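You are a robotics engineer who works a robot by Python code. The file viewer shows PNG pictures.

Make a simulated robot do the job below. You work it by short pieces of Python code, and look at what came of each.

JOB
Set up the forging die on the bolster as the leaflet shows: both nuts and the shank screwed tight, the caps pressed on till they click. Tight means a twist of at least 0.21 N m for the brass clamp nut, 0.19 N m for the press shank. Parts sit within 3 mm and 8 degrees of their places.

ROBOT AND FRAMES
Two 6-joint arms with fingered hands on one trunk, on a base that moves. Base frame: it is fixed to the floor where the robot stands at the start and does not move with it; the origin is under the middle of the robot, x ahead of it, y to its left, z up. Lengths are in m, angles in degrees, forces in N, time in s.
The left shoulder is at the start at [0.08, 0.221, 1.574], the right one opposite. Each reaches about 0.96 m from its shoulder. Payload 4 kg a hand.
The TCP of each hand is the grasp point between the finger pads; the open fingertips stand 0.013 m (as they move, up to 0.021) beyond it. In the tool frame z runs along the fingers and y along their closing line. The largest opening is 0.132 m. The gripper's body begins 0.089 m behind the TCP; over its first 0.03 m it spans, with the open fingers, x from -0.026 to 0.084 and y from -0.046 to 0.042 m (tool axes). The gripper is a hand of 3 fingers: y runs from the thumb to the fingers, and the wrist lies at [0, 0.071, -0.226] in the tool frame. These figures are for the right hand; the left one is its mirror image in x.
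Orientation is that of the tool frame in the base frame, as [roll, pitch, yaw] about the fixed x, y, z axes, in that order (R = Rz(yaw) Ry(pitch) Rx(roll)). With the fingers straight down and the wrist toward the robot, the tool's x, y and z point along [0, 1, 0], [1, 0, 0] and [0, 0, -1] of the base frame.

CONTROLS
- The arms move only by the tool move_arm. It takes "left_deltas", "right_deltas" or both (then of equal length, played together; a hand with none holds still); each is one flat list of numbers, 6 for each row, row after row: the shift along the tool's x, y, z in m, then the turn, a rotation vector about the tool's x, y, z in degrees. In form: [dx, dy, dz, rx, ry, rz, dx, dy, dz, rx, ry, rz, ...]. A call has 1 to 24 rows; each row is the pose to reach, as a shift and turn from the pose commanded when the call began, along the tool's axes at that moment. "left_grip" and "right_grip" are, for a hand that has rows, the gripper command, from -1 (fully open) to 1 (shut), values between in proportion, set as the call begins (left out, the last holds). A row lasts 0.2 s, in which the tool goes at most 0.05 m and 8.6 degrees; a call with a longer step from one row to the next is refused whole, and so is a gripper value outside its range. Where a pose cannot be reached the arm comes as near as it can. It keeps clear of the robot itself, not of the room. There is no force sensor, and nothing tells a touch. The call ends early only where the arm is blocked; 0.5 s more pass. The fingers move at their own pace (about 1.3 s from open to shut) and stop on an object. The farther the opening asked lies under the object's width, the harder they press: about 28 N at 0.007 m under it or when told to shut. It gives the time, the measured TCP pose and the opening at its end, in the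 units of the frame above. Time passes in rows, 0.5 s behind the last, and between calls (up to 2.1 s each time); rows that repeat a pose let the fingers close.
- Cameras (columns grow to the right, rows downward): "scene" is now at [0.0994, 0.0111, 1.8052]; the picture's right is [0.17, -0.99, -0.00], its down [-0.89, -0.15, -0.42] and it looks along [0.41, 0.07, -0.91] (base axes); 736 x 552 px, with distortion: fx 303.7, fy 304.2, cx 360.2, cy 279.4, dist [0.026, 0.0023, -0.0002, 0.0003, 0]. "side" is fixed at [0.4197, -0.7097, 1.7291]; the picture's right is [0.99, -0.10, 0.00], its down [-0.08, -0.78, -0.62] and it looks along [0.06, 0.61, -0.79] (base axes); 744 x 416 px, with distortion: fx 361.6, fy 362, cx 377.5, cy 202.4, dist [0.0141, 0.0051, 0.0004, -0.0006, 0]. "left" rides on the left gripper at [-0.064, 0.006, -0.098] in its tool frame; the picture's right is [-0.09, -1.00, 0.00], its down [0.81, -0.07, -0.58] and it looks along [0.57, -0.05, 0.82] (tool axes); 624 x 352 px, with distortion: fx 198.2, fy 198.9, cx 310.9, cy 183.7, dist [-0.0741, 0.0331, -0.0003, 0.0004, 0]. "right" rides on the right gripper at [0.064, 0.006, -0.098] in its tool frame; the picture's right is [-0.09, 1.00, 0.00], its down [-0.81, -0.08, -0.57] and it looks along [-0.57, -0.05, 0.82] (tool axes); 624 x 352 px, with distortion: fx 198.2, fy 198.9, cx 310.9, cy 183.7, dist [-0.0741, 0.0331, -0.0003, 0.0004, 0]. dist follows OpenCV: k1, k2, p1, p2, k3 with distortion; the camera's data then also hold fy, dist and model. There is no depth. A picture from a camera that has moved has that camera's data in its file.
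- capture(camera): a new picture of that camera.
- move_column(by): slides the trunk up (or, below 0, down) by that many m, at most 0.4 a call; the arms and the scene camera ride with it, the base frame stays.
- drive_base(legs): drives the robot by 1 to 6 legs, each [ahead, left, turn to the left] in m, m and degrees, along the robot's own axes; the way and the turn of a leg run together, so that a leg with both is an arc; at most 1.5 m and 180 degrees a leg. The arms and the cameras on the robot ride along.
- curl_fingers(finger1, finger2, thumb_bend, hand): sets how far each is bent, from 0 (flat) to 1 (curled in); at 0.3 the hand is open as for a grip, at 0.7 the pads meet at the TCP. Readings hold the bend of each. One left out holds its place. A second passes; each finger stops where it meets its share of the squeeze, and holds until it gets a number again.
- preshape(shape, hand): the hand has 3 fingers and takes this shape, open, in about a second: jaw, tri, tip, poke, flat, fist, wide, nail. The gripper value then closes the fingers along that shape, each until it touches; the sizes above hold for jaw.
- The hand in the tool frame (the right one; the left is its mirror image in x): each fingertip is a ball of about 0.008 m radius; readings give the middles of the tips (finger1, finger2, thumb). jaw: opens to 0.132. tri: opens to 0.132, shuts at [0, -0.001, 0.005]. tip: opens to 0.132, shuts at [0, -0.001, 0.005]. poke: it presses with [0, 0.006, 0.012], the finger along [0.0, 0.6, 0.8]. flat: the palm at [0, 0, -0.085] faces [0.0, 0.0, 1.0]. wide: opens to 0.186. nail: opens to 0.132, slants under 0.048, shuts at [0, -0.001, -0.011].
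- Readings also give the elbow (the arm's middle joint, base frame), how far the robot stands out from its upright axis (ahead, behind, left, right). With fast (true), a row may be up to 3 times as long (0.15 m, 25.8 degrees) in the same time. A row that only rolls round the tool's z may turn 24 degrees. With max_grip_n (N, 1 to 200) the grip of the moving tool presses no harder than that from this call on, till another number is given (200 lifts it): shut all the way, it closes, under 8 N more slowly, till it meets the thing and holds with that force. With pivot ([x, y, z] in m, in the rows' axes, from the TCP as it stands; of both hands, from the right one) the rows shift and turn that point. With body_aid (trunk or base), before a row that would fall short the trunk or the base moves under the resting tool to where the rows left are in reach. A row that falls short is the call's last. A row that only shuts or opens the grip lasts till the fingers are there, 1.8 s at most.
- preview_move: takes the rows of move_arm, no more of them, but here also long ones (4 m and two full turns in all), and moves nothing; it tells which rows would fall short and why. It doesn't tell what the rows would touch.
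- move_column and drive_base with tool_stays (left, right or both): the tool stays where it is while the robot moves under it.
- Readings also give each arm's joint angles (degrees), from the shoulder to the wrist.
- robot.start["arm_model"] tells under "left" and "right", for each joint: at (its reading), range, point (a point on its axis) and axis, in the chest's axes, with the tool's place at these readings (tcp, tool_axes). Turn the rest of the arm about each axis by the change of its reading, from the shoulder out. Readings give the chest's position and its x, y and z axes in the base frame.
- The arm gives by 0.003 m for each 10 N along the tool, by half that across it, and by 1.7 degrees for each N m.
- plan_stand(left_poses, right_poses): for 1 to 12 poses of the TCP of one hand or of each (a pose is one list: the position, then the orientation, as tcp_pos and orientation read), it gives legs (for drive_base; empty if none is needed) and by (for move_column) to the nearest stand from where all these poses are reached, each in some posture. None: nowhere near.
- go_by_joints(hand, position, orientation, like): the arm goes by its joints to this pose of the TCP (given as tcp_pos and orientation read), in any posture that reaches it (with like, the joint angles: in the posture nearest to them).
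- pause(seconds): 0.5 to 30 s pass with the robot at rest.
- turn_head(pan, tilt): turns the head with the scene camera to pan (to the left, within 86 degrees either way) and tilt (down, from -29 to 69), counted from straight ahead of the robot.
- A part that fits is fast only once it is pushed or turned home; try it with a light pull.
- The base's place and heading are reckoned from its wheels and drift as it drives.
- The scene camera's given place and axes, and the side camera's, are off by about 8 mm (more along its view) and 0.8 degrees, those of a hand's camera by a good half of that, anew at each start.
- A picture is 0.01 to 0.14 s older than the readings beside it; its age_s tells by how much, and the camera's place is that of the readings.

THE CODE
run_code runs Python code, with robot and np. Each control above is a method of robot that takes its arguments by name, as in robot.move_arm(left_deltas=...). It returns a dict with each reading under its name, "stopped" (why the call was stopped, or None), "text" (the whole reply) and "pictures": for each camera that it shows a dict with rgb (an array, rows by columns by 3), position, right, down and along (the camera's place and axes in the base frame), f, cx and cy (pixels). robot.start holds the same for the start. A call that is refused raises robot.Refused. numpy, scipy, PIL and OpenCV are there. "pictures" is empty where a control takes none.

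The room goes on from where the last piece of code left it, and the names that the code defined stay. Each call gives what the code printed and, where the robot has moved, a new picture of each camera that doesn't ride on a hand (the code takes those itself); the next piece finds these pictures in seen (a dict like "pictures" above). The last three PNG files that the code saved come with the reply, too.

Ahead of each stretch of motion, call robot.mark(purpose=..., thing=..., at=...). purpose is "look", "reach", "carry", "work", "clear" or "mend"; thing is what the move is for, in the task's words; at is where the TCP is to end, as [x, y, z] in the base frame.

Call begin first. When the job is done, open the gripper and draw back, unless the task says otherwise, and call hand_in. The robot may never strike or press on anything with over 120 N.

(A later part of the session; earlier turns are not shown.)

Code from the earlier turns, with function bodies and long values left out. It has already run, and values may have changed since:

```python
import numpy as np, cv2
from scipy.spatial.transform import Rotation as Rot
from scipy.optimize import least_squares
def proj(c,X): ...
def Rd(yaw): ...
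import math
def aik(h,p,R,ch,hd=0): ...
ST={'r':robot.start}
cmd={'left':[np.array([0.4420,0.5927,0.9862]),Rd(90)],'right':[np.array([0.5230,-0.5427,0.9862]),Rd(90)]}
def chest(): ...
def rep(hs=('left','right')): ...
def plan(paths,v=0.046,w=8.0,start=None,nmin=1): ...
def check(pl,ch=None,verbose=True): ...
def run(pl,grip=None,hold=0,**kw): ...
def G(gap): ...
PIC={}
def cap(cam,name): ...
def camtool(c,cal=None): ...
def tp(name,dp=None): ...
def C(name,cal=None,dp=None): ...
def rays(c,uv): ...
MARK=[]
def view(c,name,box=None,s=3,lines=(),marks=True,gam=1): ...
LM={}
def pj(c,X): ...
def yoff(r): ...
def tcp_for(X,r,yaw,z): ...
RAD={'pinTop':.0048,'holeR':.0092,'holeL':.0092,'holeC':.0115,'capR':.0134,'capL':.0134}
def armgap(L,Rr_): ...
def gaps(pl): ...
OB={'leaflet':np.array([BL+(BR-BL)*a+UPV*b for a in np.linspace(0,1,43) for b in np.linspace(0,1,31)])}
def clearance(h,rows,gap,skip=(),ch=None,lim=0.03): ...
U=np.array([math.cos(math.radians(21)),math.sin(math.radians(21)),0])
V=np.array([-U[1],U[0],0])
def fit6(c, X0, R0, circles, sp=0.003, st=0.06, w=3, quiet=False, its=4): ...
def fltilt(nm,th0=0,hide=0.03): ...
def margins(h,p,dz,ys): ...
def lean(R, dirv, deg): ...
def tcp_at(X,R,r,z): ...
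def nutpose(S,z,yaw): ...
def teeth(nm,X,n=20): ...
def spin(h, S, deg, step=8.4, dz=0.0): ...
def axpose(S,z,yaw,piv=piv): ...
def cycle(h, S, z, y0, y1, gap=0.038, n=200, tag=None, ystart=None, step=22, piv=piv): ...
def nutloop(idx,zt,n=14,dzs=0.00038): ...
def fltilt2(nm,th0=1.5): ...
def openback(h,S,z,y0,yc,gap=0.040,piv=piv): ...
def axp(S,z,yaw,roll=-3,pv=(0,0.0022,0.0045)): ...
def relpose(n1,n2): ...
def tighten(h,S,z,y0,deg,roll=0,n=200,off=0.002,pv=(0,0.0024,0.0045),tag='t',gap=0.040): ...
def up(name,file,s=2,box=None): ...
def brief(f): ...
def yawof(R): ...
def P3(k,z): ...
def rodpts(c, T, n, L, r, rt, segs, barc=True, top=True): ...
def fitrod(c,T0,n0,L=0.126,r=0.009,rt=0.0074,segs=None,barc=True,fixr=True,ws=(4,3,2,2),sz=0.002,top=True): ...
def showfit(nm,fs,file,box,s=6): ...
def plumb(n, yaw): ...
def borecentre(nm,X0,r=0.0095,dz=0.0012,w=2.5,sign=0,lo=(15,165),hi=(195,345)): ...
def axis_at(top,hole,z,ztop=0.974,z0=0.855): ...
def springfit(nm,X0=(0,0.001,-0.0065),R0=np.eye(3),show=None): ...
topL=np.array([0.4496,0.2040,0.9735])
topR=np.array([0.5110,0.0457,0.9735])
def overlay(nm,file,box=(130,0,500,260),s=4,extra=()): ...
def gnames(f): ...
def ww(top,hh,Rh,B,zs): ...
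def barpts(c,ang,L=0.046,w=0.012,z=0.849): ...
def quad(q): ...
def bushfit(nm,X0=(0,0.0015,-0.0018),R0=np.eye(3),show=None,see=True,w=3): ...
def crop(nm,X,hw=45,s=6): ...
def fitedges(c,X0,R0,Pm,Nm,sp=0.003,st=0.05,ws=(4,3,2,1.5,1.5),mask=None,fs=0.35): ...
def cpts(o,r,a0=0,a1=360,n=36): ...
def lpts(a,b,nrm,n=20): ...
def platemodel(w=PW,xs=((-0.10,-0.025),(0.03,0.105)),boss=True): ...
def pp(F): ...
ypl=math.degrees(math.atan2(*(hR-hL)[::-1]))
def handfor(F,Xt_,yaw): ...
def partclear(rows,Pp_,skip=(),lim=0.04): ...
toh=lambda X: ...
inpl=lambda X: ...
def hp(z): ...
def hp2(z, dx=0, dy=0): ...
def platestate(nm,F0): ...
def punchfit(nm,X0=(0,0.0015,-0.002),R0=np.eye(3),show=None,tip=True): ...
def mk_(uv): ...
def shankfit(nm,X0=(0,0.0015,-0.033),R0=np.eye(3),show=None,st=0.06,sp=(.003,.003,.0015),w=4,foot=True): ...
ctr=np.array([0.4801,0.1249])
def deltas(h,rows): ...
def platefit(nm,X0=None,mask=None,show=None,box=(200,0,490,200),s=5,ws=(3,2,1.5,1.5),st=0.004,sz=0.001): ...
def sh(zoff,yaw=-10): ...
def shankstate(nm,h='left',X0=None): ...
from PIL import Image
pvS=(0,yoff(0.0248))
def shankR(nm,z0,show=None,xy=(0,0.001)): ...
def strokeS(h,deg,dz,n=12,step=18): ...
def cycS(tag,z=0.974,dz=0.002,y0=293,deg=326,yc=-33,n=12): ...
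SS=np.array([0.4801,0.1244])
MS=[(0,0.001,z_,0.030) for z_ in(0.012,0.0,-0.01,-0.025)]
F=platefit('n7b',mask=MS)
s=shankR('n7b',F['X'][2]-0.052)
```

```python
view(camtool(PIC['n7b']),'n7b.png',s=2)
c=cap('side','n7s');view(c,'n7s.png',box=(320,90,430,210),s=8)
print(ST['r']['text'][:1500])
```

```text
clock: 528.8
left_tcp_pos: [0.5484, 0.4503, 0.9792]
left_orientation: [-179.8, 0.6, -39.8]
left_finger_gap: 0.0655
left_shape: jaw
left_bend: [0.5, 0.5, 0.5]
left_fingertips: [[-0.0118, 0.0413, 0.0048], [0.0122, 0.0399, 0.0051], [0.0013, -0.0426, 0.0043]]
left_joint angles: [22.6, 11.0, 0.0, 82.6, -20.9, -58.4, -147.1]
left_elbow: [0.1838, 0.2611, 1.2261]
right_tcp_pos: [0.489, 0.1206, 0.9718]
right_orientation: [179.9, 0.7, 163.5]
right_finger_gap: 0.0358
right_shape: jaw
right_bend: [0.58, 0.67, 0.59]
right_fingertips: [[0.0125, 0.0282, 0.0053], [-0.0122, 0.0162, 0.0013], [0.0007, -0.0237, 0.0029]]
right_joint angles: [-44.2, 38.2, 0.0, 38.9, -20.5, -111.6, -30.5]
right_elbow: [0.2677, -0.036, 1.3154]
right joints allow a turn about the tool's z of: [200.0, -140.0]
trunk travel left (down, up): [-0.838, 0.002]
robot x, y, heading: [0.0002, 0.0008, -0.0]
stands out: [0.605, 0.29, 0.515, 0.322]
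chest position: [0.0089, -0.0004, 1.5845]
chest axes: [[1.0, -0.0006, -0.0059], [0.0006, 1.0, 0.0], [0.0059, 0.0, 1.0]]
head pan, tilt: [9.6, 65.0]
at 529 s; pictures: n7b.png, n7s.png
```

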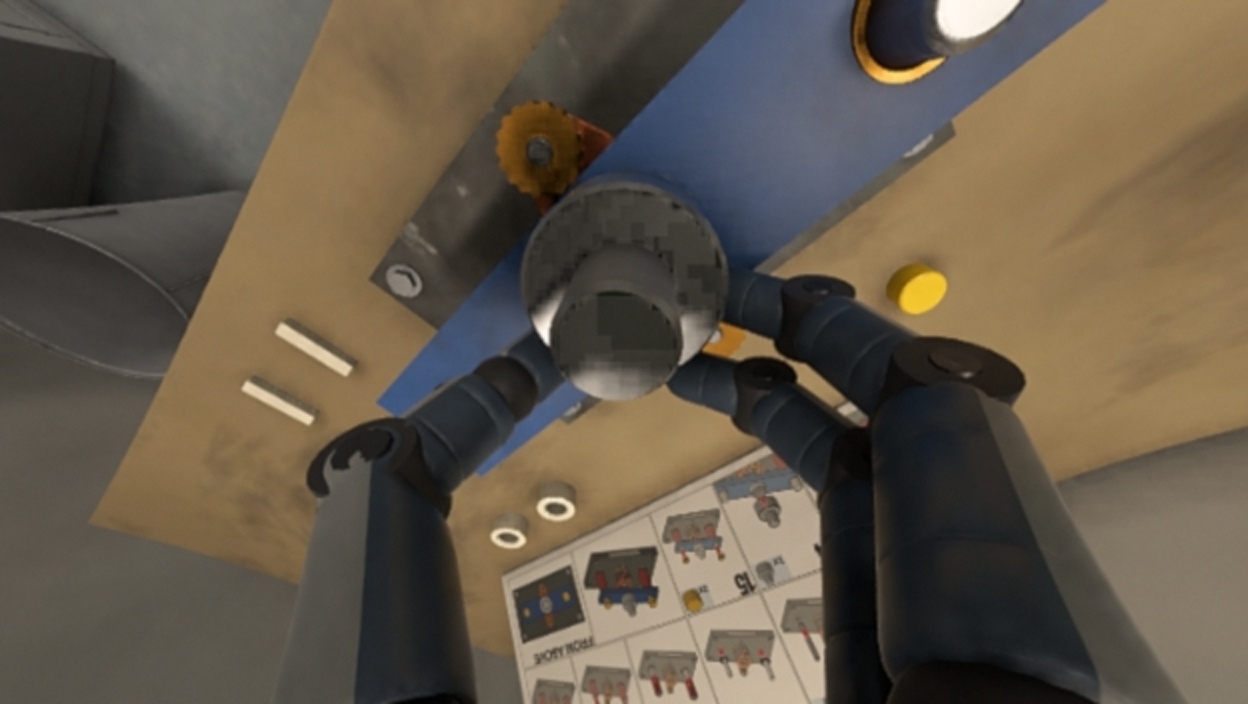

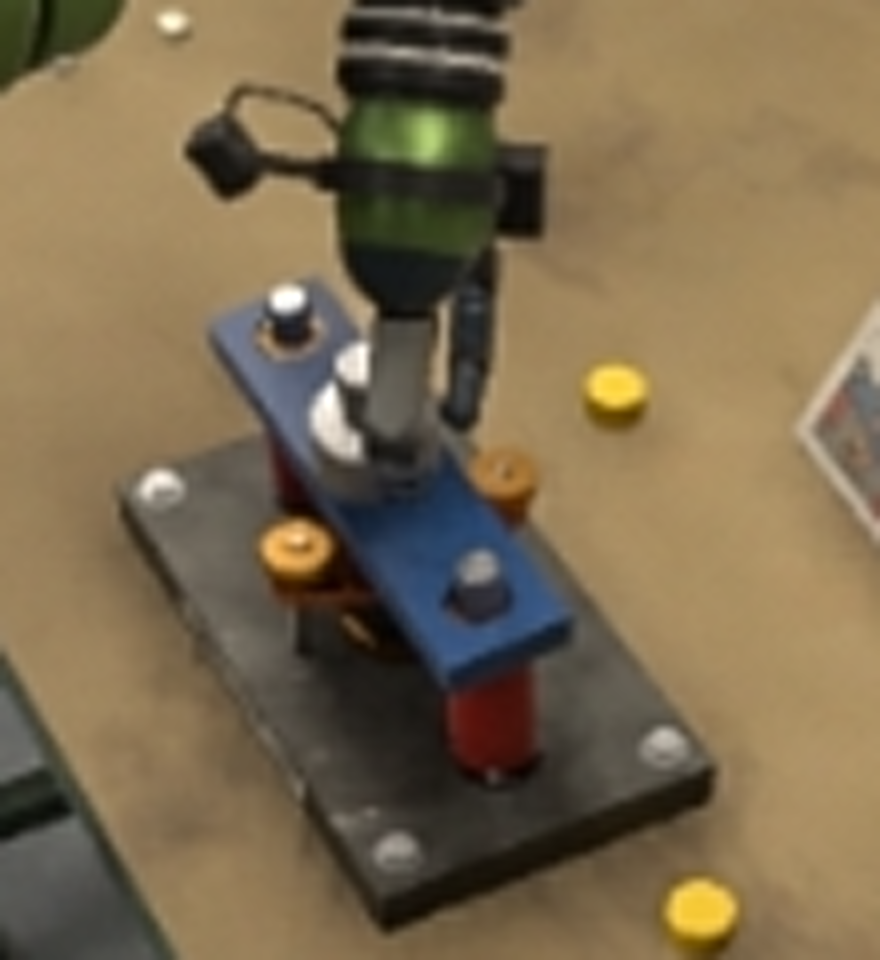

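```python
robot.mark(purpose='mend',thing='press shank',at=[float(x) for x in cmd['right'][0]])
run({'right':[tuple(cmd['right'])]},{'right':G(0.060)});rep('right');print(ST['r']['chest position'],ST['r']['chest axes'])
cap('right','n7c');F=platefit('n7c',mask=MS);s=shankR('n7c',F['X'][2]-0.052,'n7cs.png',xy=F['X'][:2]);print('foot above plate',((F['X']-s['B'])*1e3).round(1))
print(relpose('n7b','n7c'))
view(camtool(PIC['n7c']),'n7c.png',s=2)
```

```text
right t 530.3 pos [0.4807 0.1237 0.9725] err mm [0.9 0.4 0.8] rot [-0.07  0.12  0.3 ] gap 0.0608 q [-44.4, 38.3, 0.0, 38.3, -19.4, -111.7, -30.3] chest z 1.5855 stopped None
[0.0051, 0.0035, 1.5855] [[1.0, 0.0, -0.0026], [0.0, 1.0, -0.0014], [0.0026, 0.0014, 1.0]]
n7c plate centre in hand [ 1.4 -1.1 19. ] med 0.15 71 world [0.4791 0.1233 0.9539] tilt [-0.03  0.19] yaw -68.79
n7c top [  3.    0.8 -33.7] foot [ 2.9  0.8 17.5] tilt [-0.1 -0. ]
foot above plate [-1.5 -1.9  1.5]
(array([-0.89, -0.95, -1.45]), array([ 1.34,  2.85, -2.09]), 101, 9.67)
at 530 s; pictures: scene, side, n7cs.png, n7c.png
```

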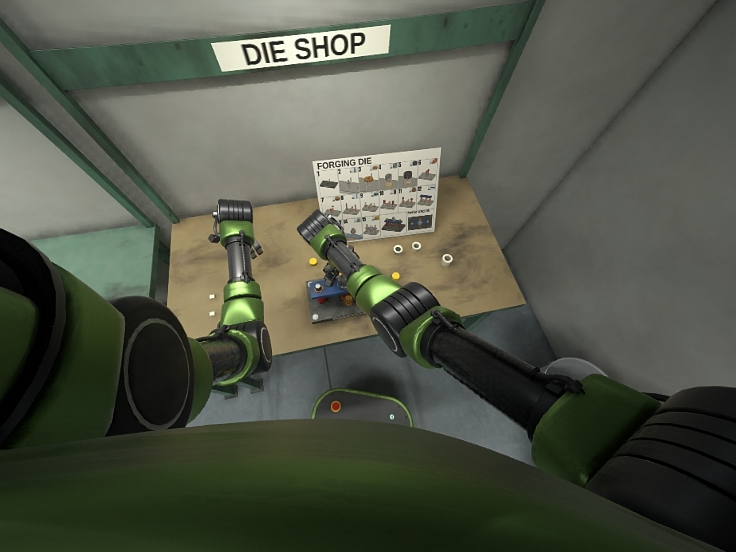

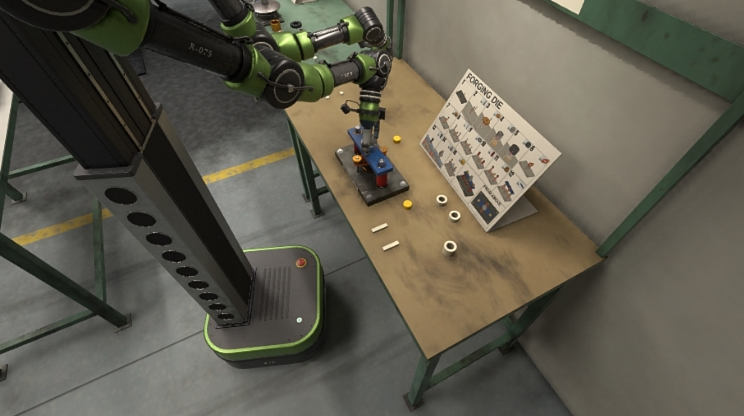

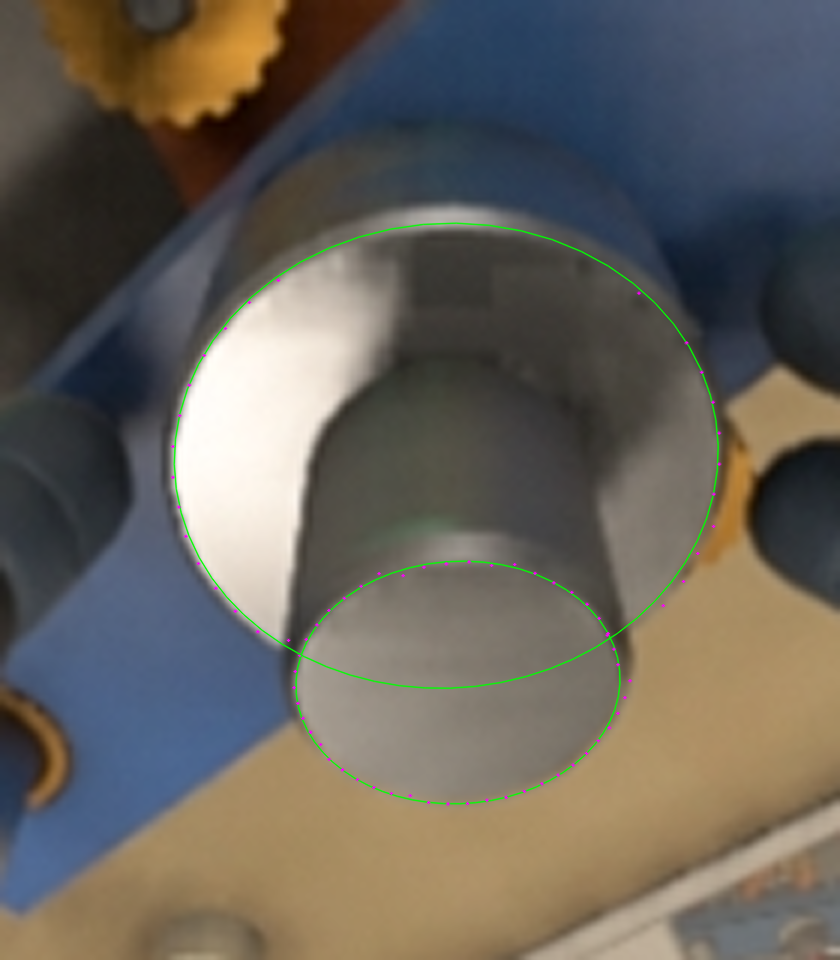

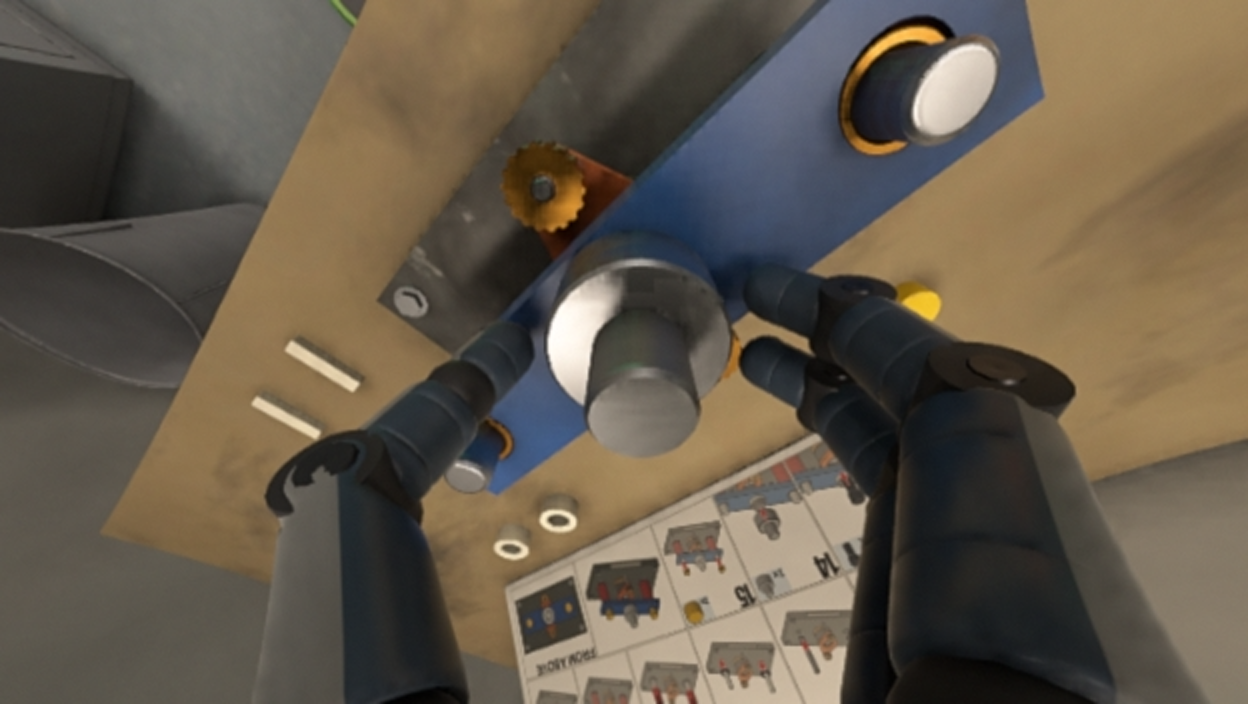

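```python
robot.mark(purpose='work',thing='press shank',at=[0.4805,0.1246,0.971])
openback('right',SS,0.9712,272,163,gap=0.060,piv=pvS)
cap('right','n8a');F=platefit('n8a',mask=MS);s=shankR('n8a',F['X'][2]-0.052,'n8as.png',xy=F['X'][:2]);print('foot above plate',((F['X']-s['B'])*1e3).round(1))
view(camtool(PIC['n8a']),'n8a.png',s=2)
```

```text
right t 532.3 pos [0.4832 0.1242 0.9725] err mm [ 1.9 -0.2  1.3] rot [ 0.01 -0.3   0.2 ] gap 0.0605 q [-46.2, 14.6, 0.0, 76.0, -30.4, -62.8, -128.5] chest z 1.5853 stopped None
n8a plate centre in hand [ 0.4  4.1 18.2] med 0.1 68 world [0.4783 0.1239 0.9544] tilt [-0.11  0.08] yaw -68.85
n8a top [ -0.8   4.3 -33.5] foot [-1.1  4.4 17.7] tilt [-0.2  0. ]
foot above plate [ 1.4 -0.3  0.5]
at 532 s; pictures: scene, side, n8as.png, n8a.png
```

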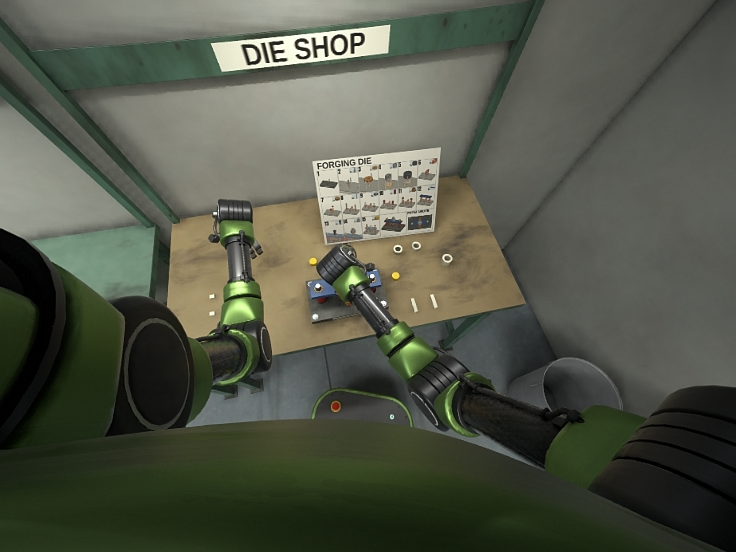

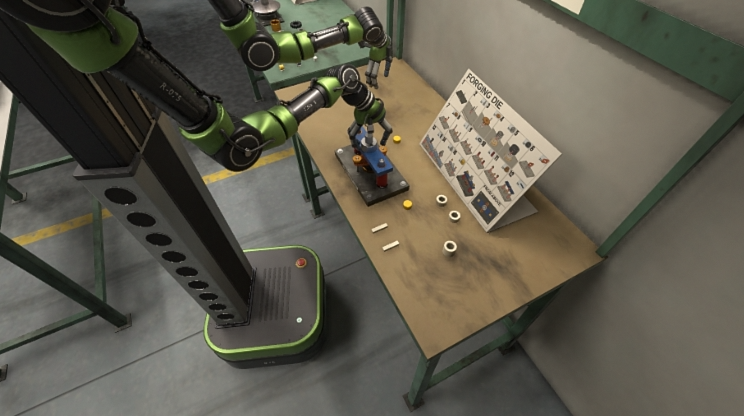

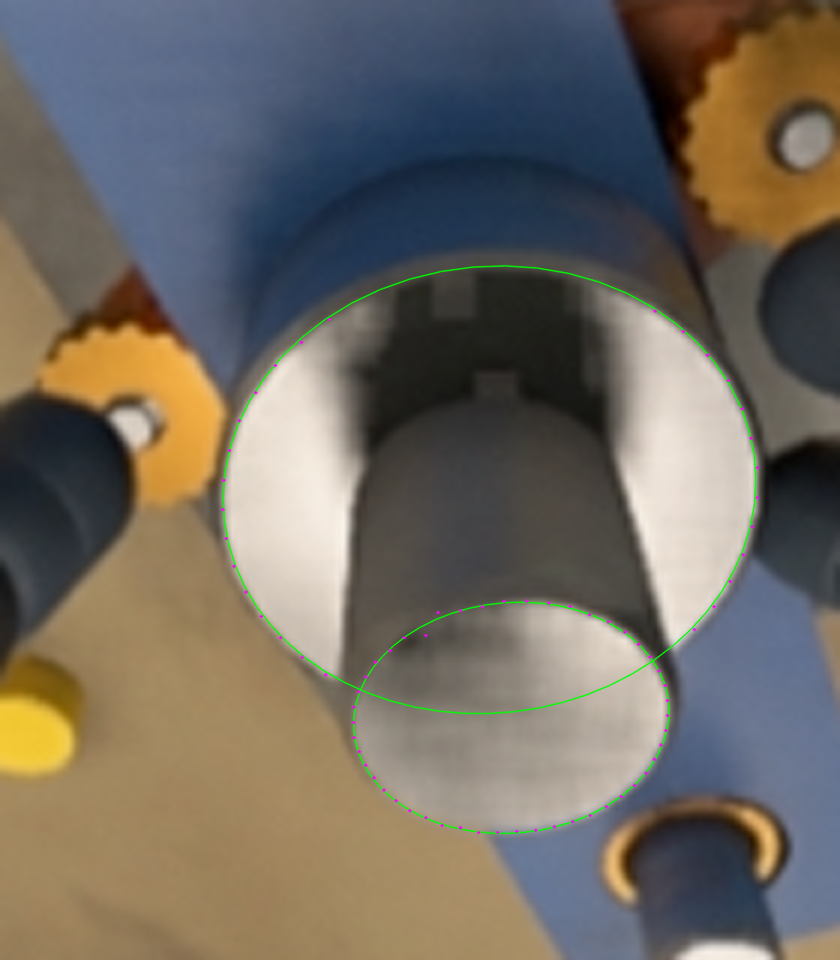

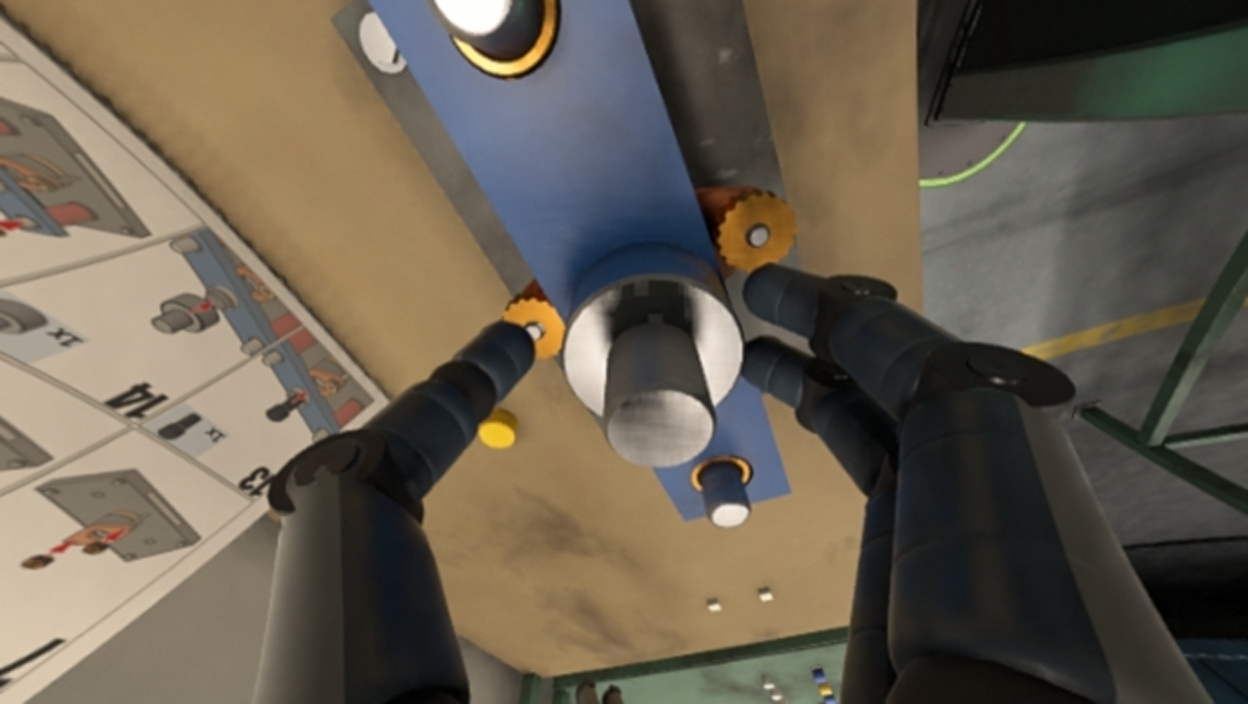

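```python
SS=np.array([0.4793,0.1243])
run({'right':[axpose(SS,0.9712,272,pvS)]*2},{'right':1.0},max_grip_n=14);print(ST['r']['right_fingertips'])
cap('right','n8g')
run({'right':[axpose(SS,0.9712,y,pvS) for y in np.linspace(272,236,7)[1:]]});rep('right');print(ST['r']['right_fingertips'])
cap('right','n8c');F=platefit('n8c',mask=MS);s=shankR('n8c',F['X'][2]-0.052,None,xy=F['X'][:2]);print('foot above plate',((F['X']-s['B'])*1e3).round(1))
view(camtool(PIC['n8c']),'n8c.png',s=2)
```

```text
[[0.0117, 0.0298, 0.0049], [-0.0118, 0.031, 0.0049], [-0.0009, -0.0273, 0.0039]]
right t 535.5 pos [0.4793 0.1206 0.9703] err mm [-1.  -3.1 -0.9] rot [-0.  -0.   0.8] gap 0.0414 q [-48.3, 20.6, 0.0, 67.3, -40.0, -82.7, -95.3] chest z 1.5859 stopped None
[[0.0116, 0.0254, 0.0041], [-0.0124, 0.0317, 0.006], [-0.0003, -0.0273, 0.0029]]
n8c plate centre in hand [-7.3  1.  19.5] med 0.14 78 world [0.4825 0.1268 0.9517] tilt [0.01 0.36] yaw -71.18
n8c top [ -9.9   1.7 -34.3] foot [-9.8  1.9 16.9] tilt [0.2 0.3]
foot above plate [ 2.4 -0.9  2.5]
at 536 s; pictures: scene, side, n8c.png
```

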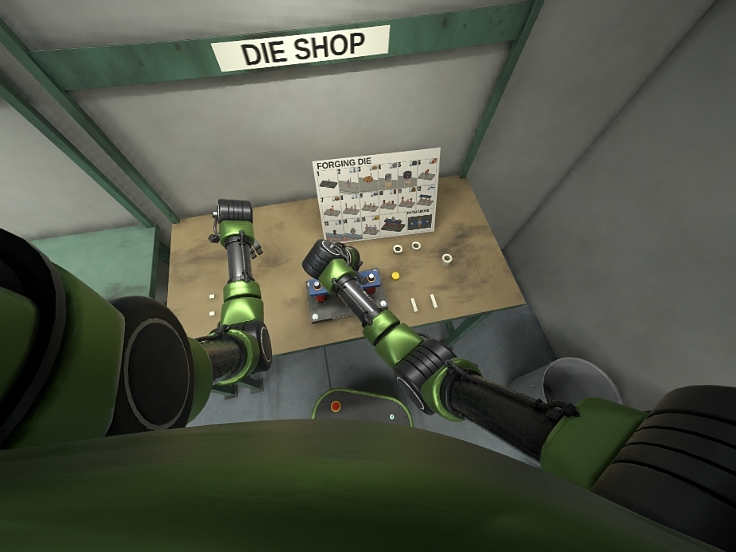

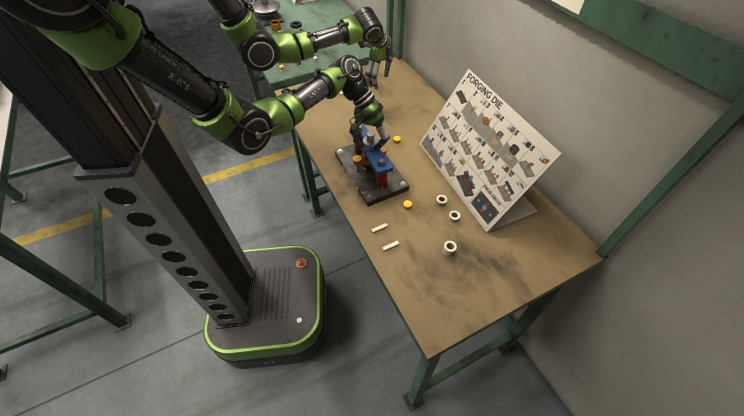

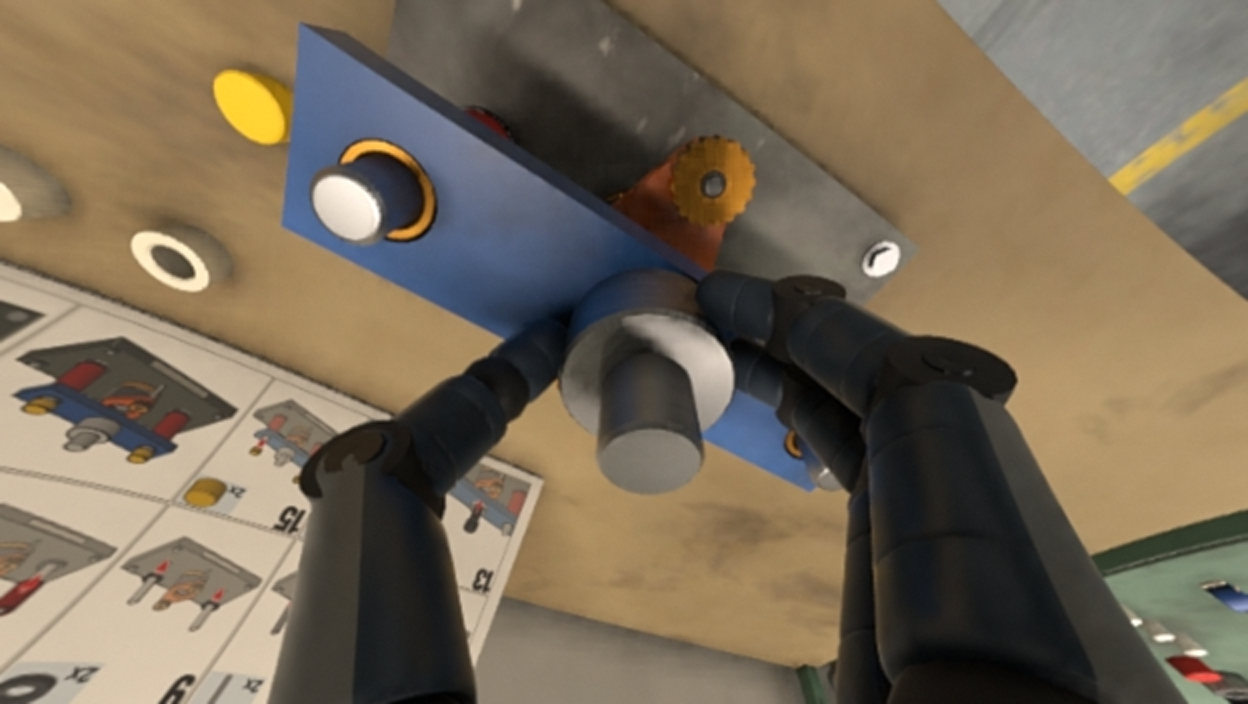

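```python
run({'right':[tuple(cmd['right'])]},{'right':G(0.062)});rep('right')
cap('right','n8d');F=platefit('n8d',mask=MS,show='n8d.png',box=(100,0,470,300),s=3);s=shankR('n8d',F['X'][2]-0.052,None,xy=F['X'][:2]);print('foot above plate',((F['X']-s['B'])*1e3).round(1))
def relpose2(n1,n2,dbg=None):
    c1,c2=C(n1),C(n2);g=[cv2.cvtColor(PIC[n]['rgb'],cv2.COLOR_RGB2GRAY) for n in(n1,n2)]
    P=cv2.goodFeaturesToTrack(g[0],600,0.003,4);Q,st,er=cv2.calcOpticalFlowPyrLK(g[0],g[1],P,None,winSize=(13,13),maxLevel=3)
    P2,st2,_=cv2.calcOpticalFlowPyrLK(g[1],g[0],Q,None,winSize=(13,13),maxLevel=3)
    ok=(st[:,0]==1)&(st2[:,0]==1)&(np.linalg.norm(P2-P,axis=2)[:,0]<0.15);P,Q=P[ok,0],Q[ok,0]
    keep=~((np.abs(P[:,0]-312)<85+(P[:,1]-130)*0.7)&(P[:,1]>125));P,Q=P[keep],Q[keep]
    d=rays(c1,P);o=np.array(c1['position'])
    tb=np.where(d[:,2]<-0.05,(0.843-o[2])/np.minimum(d[:,2],-0.05),9)
    nL=np.array([U[0],U[1],-0.62]);tl=(0.69-0.62*0.845-o@nL)/(d@nL);tl=np.where(tl>0,tl,9)
    Xl=o+d*tl[:,None];onl=(tl<tb)&(Xl[:,2]<1.1)&(np.abs((Xl-np.r_[ctr,0])@V+0.13)<0.22)
    X=o+d*np.where(onl,tl,tb)[:,None]
    # drop what lies on the die set
    Xp=o+d*((0.955-o[2])/np.minimum(d[:,2],-0.05))[:,None];Xq=o+d*((0.87-o[2])/np.minimum(d[:,2],-0.05))[:,None]
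    loc=lambda Y:np.abs((Y-np.r_[ctr,0])@Rd(ypl))[:,:2]
    die=((loc(Xp)<[0.125,0.04]).all(1))|((loc(Xq)<[0.135,0.085]).all(1))
    ok=~die&(onl|((X@U>0.36)&(X@U<0.72)&(tb<0.7)));P,Q,X=P[ok],Q[ok],X[ok];p=tp(n1)[0]
    f=lambda x:(pj(c1,p+(X-p-x[:3])@Rot.from_rotvec(x[3:]).as_matrix())-Q).ravel()
    s=least_squares(lambda x:np.r_[f(x),x[:3]/.05,x[3:]/.2],np.zeros(6),x_scale=[1e-3]*3+[1e-2]*3)
    s=least_squares(lambda x:np.r_[f(x),x[:3]/.05,x[3:]/.2],s.x,loss='cauchy',f_scale=.2,x_scale=[1e-3]*3+[1e-2]*3)
    cov=np.linalg.inv(s.jac.T@s.jac)*0.15**2
    return (s.x[:3]*1e3).round(2),np.degrees(s.x[3:]).round(2),len(P),round(float(np.median(np.abs(f(s.x)))),2),'sd yaw',round(math.degrees(cov[5,5]**.5),3)
print(relpose2('n8c','n8d'));print(relpose2('n7b','n7c'))
```

```text
right t 536.7 pos [0.4825 0.1231 0.9723] err mm [ 2.2 -0.6  1.1] rot [ 0.05 -0.28  0.3 ] gap 0.0625 q [-48.4, 21.0, 0.0, 66.7, -40.1, -82.9, -94.3] chest z 1.5857 stopped None
n8d plate centre in hand [-1.8  2.6 18.3] med 0.12 84 world [0.4809 0.1266 0.9542] tilt [0.14 0.06] yaw -70.38
n8d top [ -2.3   2.6 -34. ] foot [-2.3  2.7 17.2] tilt [-0.1  0.1]
foot above plate [ 0.5 -0.1  1.2]
(array([ 0.45,  1.81, -2.69]), array([ 0.34, -0.74, -0.34]), 118, 0.32, 'sd yaw', 0.084)
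(array([ -1.63,  -2.63, -16.24]), array([-1.37, -0.43, -2.16]), 16, 0.94, 'sd yaw', 0.111)
at 537 s; pictures: scene, side, n8d.png
```

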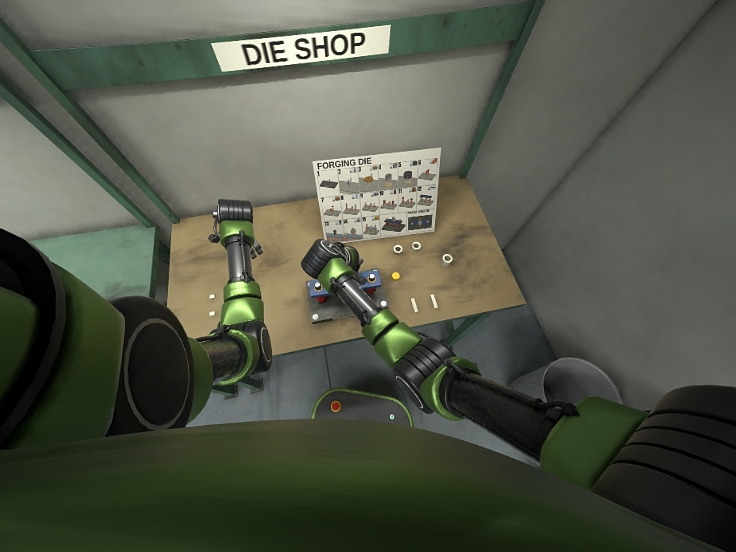

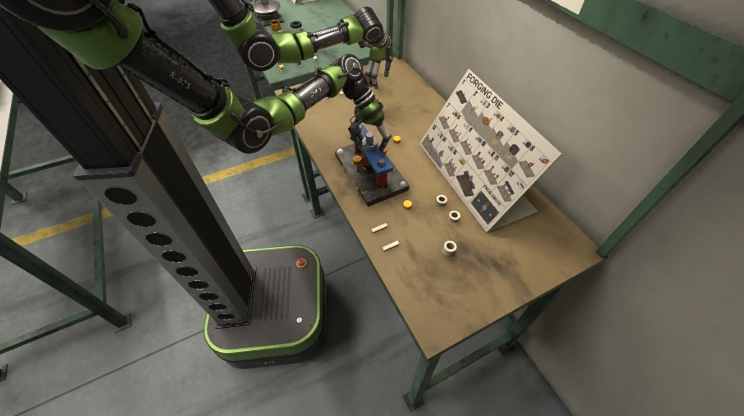

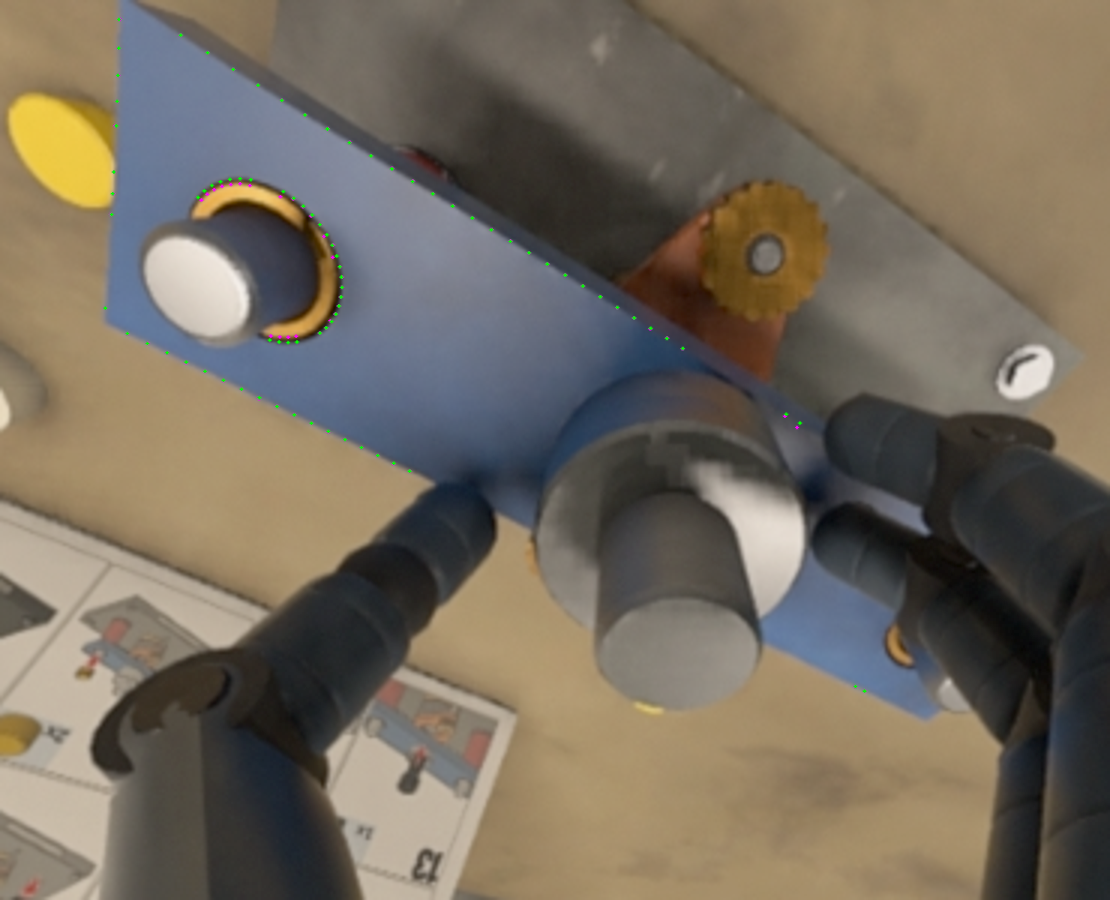

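```python
def relpose3(n1,n2,dbg=None,t0=None):
    c1,c2=C(n1),C(n2);g=[cv2.cvtColor(PIC[n]['rgb'],cv2.COLOR_RGB2GRAY) for n in(n1,n2)]
    P=cv2.goodFeaturesToTrack(g[0],800,0.003,4);Q,st,er=cv2.calcOpticalFlowPyrLK(g[0],g[1],P,None,winSize=(13,13),maxLevel=3)
    P2,st2,_=cv2.calcOpticalFlowPyrLK(g[1],g[0],Q,None,winSize=(13,13),maxLevel=3)
    ok=(st[:,0]==1)&(st2[:,0]==1)&(np.linalg.norm(P2-P,axis=2)[:,0]<0.15);P,Q=P[ok,0],Q[ok,0]
    return c1,c2,P,Q
c1,c2,P,Q=relpose3('n8c','n8d')
im=cv2.resize(PIC['n8c']['rgb'],None,fx=2.4,fy=2.4,interpolation=cv2.INTER_CUBIC)
for a,b in zip(P,Q):
    cv2.line(im,tuple((a*2.4).astype(int)),tuple(((a+(b-a)*4)*2.4).astype(int)),(0,255,0),1);cv2.circle(im,tuple((a*2.4).astype(int)),2,(255,0,0),-1)
Image.fromarray(im).save('flow.png')
print(U,V,[k for k in LM.keys()][:80])
print(PIC['n8c'].get('age_s'),PIC['n8d'].get('age_s'))
```

```text
[0.9336 0.3584 0.    ] [-0.3584  0.9336  0.    ] ['holeL', 'holeC', 'holeR', 'boltFL', 'boltFR', 'boltNL', 'boltNR', 'studFtop', 'studNtop', 'studFbase', 'studNbase', 'capL', 'capR', 'nutR', 'washerN', 'washerF', 'redLtop', 'redRtop', 'flange', 'blueN', 'blueF', 'blueC', 'shanktop', 'pinTop', 'pil1top', 'pil2top', 'punchtop', 'ringtop', 'bushF', 'bushR', 'white1', 'leafBL', 'disc', 'die', 'g1', 'g2', 'g3', 'g4', 'g5', 'leafBR', 'cFR', 'cFRb', 'nutL', 'cFL', 'cNR', 'fl1', 'fl2']
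0.024 0.055
at 537 s; pictures: flow.png
```

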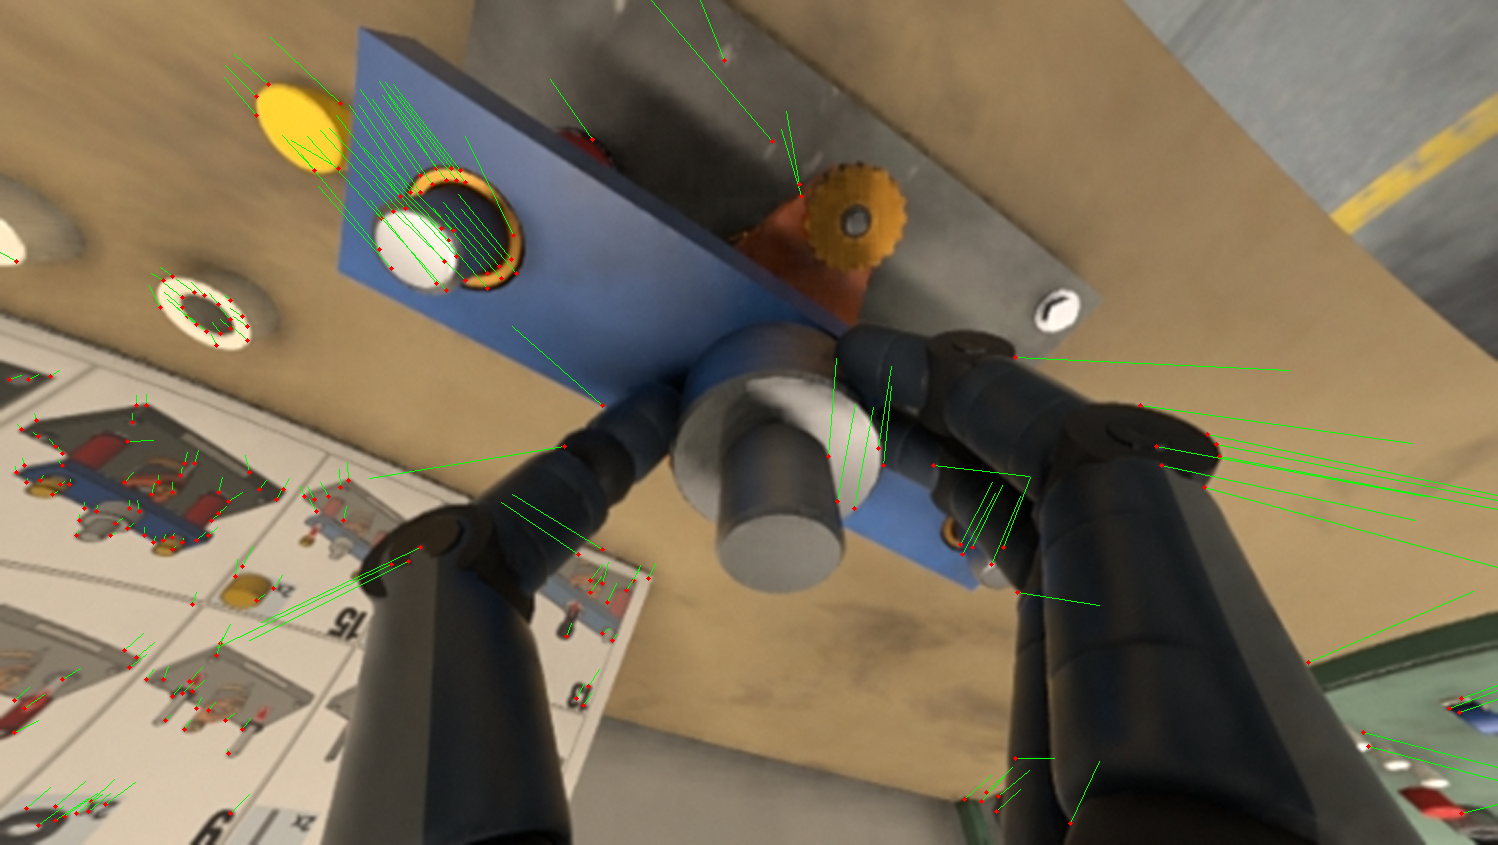

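```python
from scipy.ndimage import map_coordinates,gaussian_filter
print(LM['leafBL'],LM['leafBR'],LM['cFR'],LM['cFL'],LM['cNR'],LM['boltNL'])
def hp(n):
    g=np.log(cv2.cvtColor(PIC[n]['rgb'],cv2.COLOR_RGB2GRAY).astype(float)+12);return gaussian_filter(g,0.9)-gaussian_filter(g,4)
def relposeD(n1,n2,regions,x0=np.zeros(6),sc=2.4):
    c1=C(n1);g1,g2=hp(n1),hp(n2);o=np.array(c1['position']);PP=[];XX=[];lab=[]
    gy,gx=np.gradient(g1);mag=np.hypot(gx,gy)
    for i,(poly,pl_) in enumerate(regions):
        m=np.zeros(g1.shape,np.uint8);cv2.fillPoly(m,[np.round(np.array(poly)/sc).astype(np.int32)],1)
        m[:3]=0;m[-3:]=0;m[:,:3]=0;m[:,-3:]=0
        v,u=np.nonzero((m>0)&(mag>0.006));P=np.c_[u,v].astype(float)
        if len(P)>1500: P=P[np.random.RandomState(0).choice(len(P),1500,False)]
        d=rays(c1,P);n_,k=pl_;t=(k-o@n_)/(d@n_);PP.append(P);XX.append(o+d*t[:,None]);lab+= [i]*len(P)
    P=np.vstack(PP);X=np.vstack(XX);lab=np.array(lab);I1=g1[P[:,1].astype(int),P[:,0].astype(int)];p=tp(n1)[0];uv0=pj(c1,X)
    def f(x):
        uv=pj(c1,p+(X-p-x[:3])@Rot.from_rotvec(x[3:]).as_matrix())-uv0+P
        return map_coordinates(g2,[uv[:,1],uv[:,0]],order=1,mode='nearest')-I1
    s=least_squares(f,x0,loss='soft_l1',f_scale=.02,x_scale=[1e-3]*3+[4e-3]*3,diff_step=None)
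    r=f(s.x);print((s.x[:3]*1e3).round(2),np.degrees(s.x[3:]).round(3),[(int((lab==i).sum()),round(float(np.std(r[lab==i])/np.std(I1[lab==i])),2)) for i in range(len(regions)) if (lab==i).any()])
    return s.x
Z=np.array([0,0,1.])
uL=float(np.array(LM['leafBL'])@U);print(uL)
for sl,du in((0.62,0),(0.55,0),(0.7,0),(0.62,0.005)):
  nL=np.array([U[0],U[1],-sl]);kL=uL+du-sl*0.845
  regs=[([(5,330),(360,470),(320,560),(290,835),(5,835)],(nL,kL)),([(570,560),(660,570),(590,770),(575,770)],(nL,kL)),
      ([(140,255),(290,255),(290,365),(140,365)],(Z,0.858)),([(240,70),(335,70),(330,185),(240,185)],(Z,0.853)),
      ([(1010,275),(1110,280),(1100,330),(1020,335)],(Z,float(LM['boltNL'][2]))),([(800,150),(915,150),(915,275),(830,275)],(Z,float(LM['studNtop'][2])-0.004)),
      ([(1345,200),(1495,80),(1495,170),(1370,245)],(Z,0.0)),([(1130,15),(1150,5),(1320,190),(1300,205)],(Z,0.841)),([(640,705),(950,780),(990,835),(940,835),(630,735)],(Z,0.841)),([(1410,640),(1495,610),(1495,835),(1460,835)],(Z,0.85))]
  x=relposeD('n8c','n8d',regs,np.array([.003,.0025,.002,0,-.005,-.008]))
```

```text
[0.669  0.2414 0.8438] [ 0.8002 -0.1582  0.8476] [0.5975 0.0311 0.8656] [0.5025 0.2723 0.8658] [ 0.4579 -0.0228  0.8658] [0.3817 0.2099 0.8685]
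0.7110645191581616
[1.56 3.76 0.05] [ 0.134 -0.196 -0.662] [(1500, 0.16), (1500, 0.2), (1500, 0.11), (1500, 0.15), (771, 0.27), (1500, 0.89), (1294, 0.37), (828, 0.58), (1500, 0.22), (1500, 0.52)]
[1.57 3.75 0.04] [ 0.136 -0.198 -0.665] [(1500, 0.15), (1500, 0.2), (1500, 0.11), (1500, 0.15), (771, 0.27), (1500, 0.89), (1294, 0.37), (828, 0.58), (1500, 0.23), (1500, 0.52)]
[1.56 3.78 0.04] [ 0.133 -0.196 -0.658] [(1500, 0.16), (1500, 0.2), (1500, 0.11), (1500, 0.15), (771, 0.27), (1500, 0.89), (1294, 0.37), (828, 0.58), (1500, 0.22), (1500, 0.52)]
[1.56 3.77 0.04] [ 0.134 -0.197 -0.658] [(1500, 0.16), (1500, 0.2), (1500, 0.11), (1500, 0.15), (771, 0.27), (1500, 0.89), (1294, 0.37), (828, 0.58), (1500, 0.22), (1500, 0.52)]
at 537 s; pictures: none, as the robot has not moved
```

```python
OB['shank']=OB['shank']-[0,0,0.009]
cL,cR=np.array(LM['capL']),np.array(LM['capR']);print(cL,cR,RAD['capL'],yoff(0.0137))
yL,yR=-60,275
hovL=tcp_for(cL,0.0137,yL,0.882);hovR=tcp_for(cR,0.0137,yR,0.882)
pR=cmd['right'][0]
pl=plan({'left':[(hovL+[-0.005,0.02,0.045],yL+3,0.04),(hovL,yL,0,0.7)],
         'right':[(pR+[0.001,-0.002,0.055],250,0.015,0.8),((0.545,0.01,1.025),268,0.05),(hovR+[0,0,0.06],yR,0.03),(hovR,yR,0,0.7)]},v=0.044)
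check(pl);print(gaps(pl));print(clearance('left',pl['left'],0.046,skip=('capL',)),clearance('right',pl['right'][:4],0.062,skip=('capR',)),clearance('right',pl['right'],0.046,skip=('capR',)))
for h,hv,y in(('left',hovL,yL),('right',hovR,yR)): print(clearance(h,[(hv-[0,0,0.027],Rd(y))],0.046,skip=('capL','capR'),lim=0.05))
for yl,yr in((-62,275),(-62,285),(-70,280),(-75,270),(-80,260)):
    a=(np.r_[topL[:2],0.975],Rd(yl));b=(np.r_[topR[:2],0.975],Rd(yr));print(yl,yr,round(armgap(a,b),3),aik('left',*a,chest())[0][1].round(),aik('right',*b,chest())[0][1].round(),clearance('left',[a],0.03,skip=('pilL','bushL_','plate')),clearance('right',[b],0.03,skip=('pilR','bushR_','plate')))
```

```text
[0.5893 0.2675 0.8559] [ 0.5818 -0.0337  0.8559] 0.0134 0.001843335800641836
left 11 rows; margins [26, 27, 27, 28, 29, 30, 31, 32, 34, 35, 36] max jump 4 end q [   1.   14.    0.   61.  -28.  -42. -136.] elbow z min 1.224
right 11 rows; margins [32, 33, 34, 39, 38, 29, 22, 18, 18, 20, 21] max jump 10 end q [ -22.   18.    0.   55.  -19.  -36. -151.] elbow z min 1.227
0.175
{} {'plate': 0.016, 'boss': 0.018, 'shank': 0.006} {'pilR': 0.026, 'bolster': 0.028, 'plate': 0.016, 'boss': 0.011, 'shank': -0.002}
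{'bolster': 0.025}
{'sprR': 0.045, 'bolster': 0.02, 'bar1': 0.049, 'bushR_': 0.046, 'plate': 0.041}
-62 275 0.143 35.0 29.0 {} {}
-62 285 0.155 35.0 16.0 {} {}
-70 280 0.158 25.0 22.0 {} {}
-75 270 0.152 18.0 35.0 {} {}
-80 260 0.146 11.0 46.0 {} {'shank': 0.026}
at 537 s; pictures: none, as the robot has not moved
```

```python
robot.mark(purpose='reach',thing='yellow caps',at=[float(x) for x in hovR])
run(pl,{'left':G(0.046)});rep()
cap('left','c1L');cap('right','c1R')
def capfit(nm,X0,show=None,box=None,r=0.0134,arcs=None,sz=0.0004):
    ct=camtool(PIC[nm]);MARK.clear()
    X,R=fit6(ct,np.array(X0),np.eye(3),[(np.zeros(3),r,arcs)],sp=[.004,.004,sz],st=0.004,w=5,its=6,quiet=True)
    u=proj(ct,X)[0]
    if show: view(ct,show,box=box or (u[0]-70,u[1]-55,u[0]+70,u[1]+55),s=6)
    MARK.clear();return X
for nm,c_ in(('c1L',cL),('c1R',cR)):
    p,R=tp(nm);X0=R.T@(c_-p);X=capfit(nm,X0,nm+'.png');print(nm,(X0*1e3).round(1),(X*1e3).round(1),(p+R@X).round(4))
```

```text
left t 539.5 pos [0.5896 0.2697 0.8813] err mm [-1.3  1.3 -0.7] rot [ 0.41 -0.11  0.2 ] gap 0.0444 q [1.4, 13.4, 0.0, 62.4, -27.8, -42.6, -136.1] chest z 1.5857 stopped None
right t 539.5 pos [ 0.5848 -0.0338  0.8818] err mm [ 1.2 -0.3 -0.2] rot [ 0.03 -0.3   0.1 ] gap 0.0624 q [-22.6, 17.4, 0.0, 56.6, -18.9, -36.4, -151.2] chest z 1.5857 stopped None
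c1L [ 1.4  1.6 26.2] [ 0.6  1.1 26.3] [0.5894 0.2684 0.8558]
c1R [ 0.3  3.9 26.3] [-0.1  3.4 26.2] [ 0.5822 -0.0333  0.856 ]
at 539 s; pictures: scene, side, c1L.png, c1R.png
```

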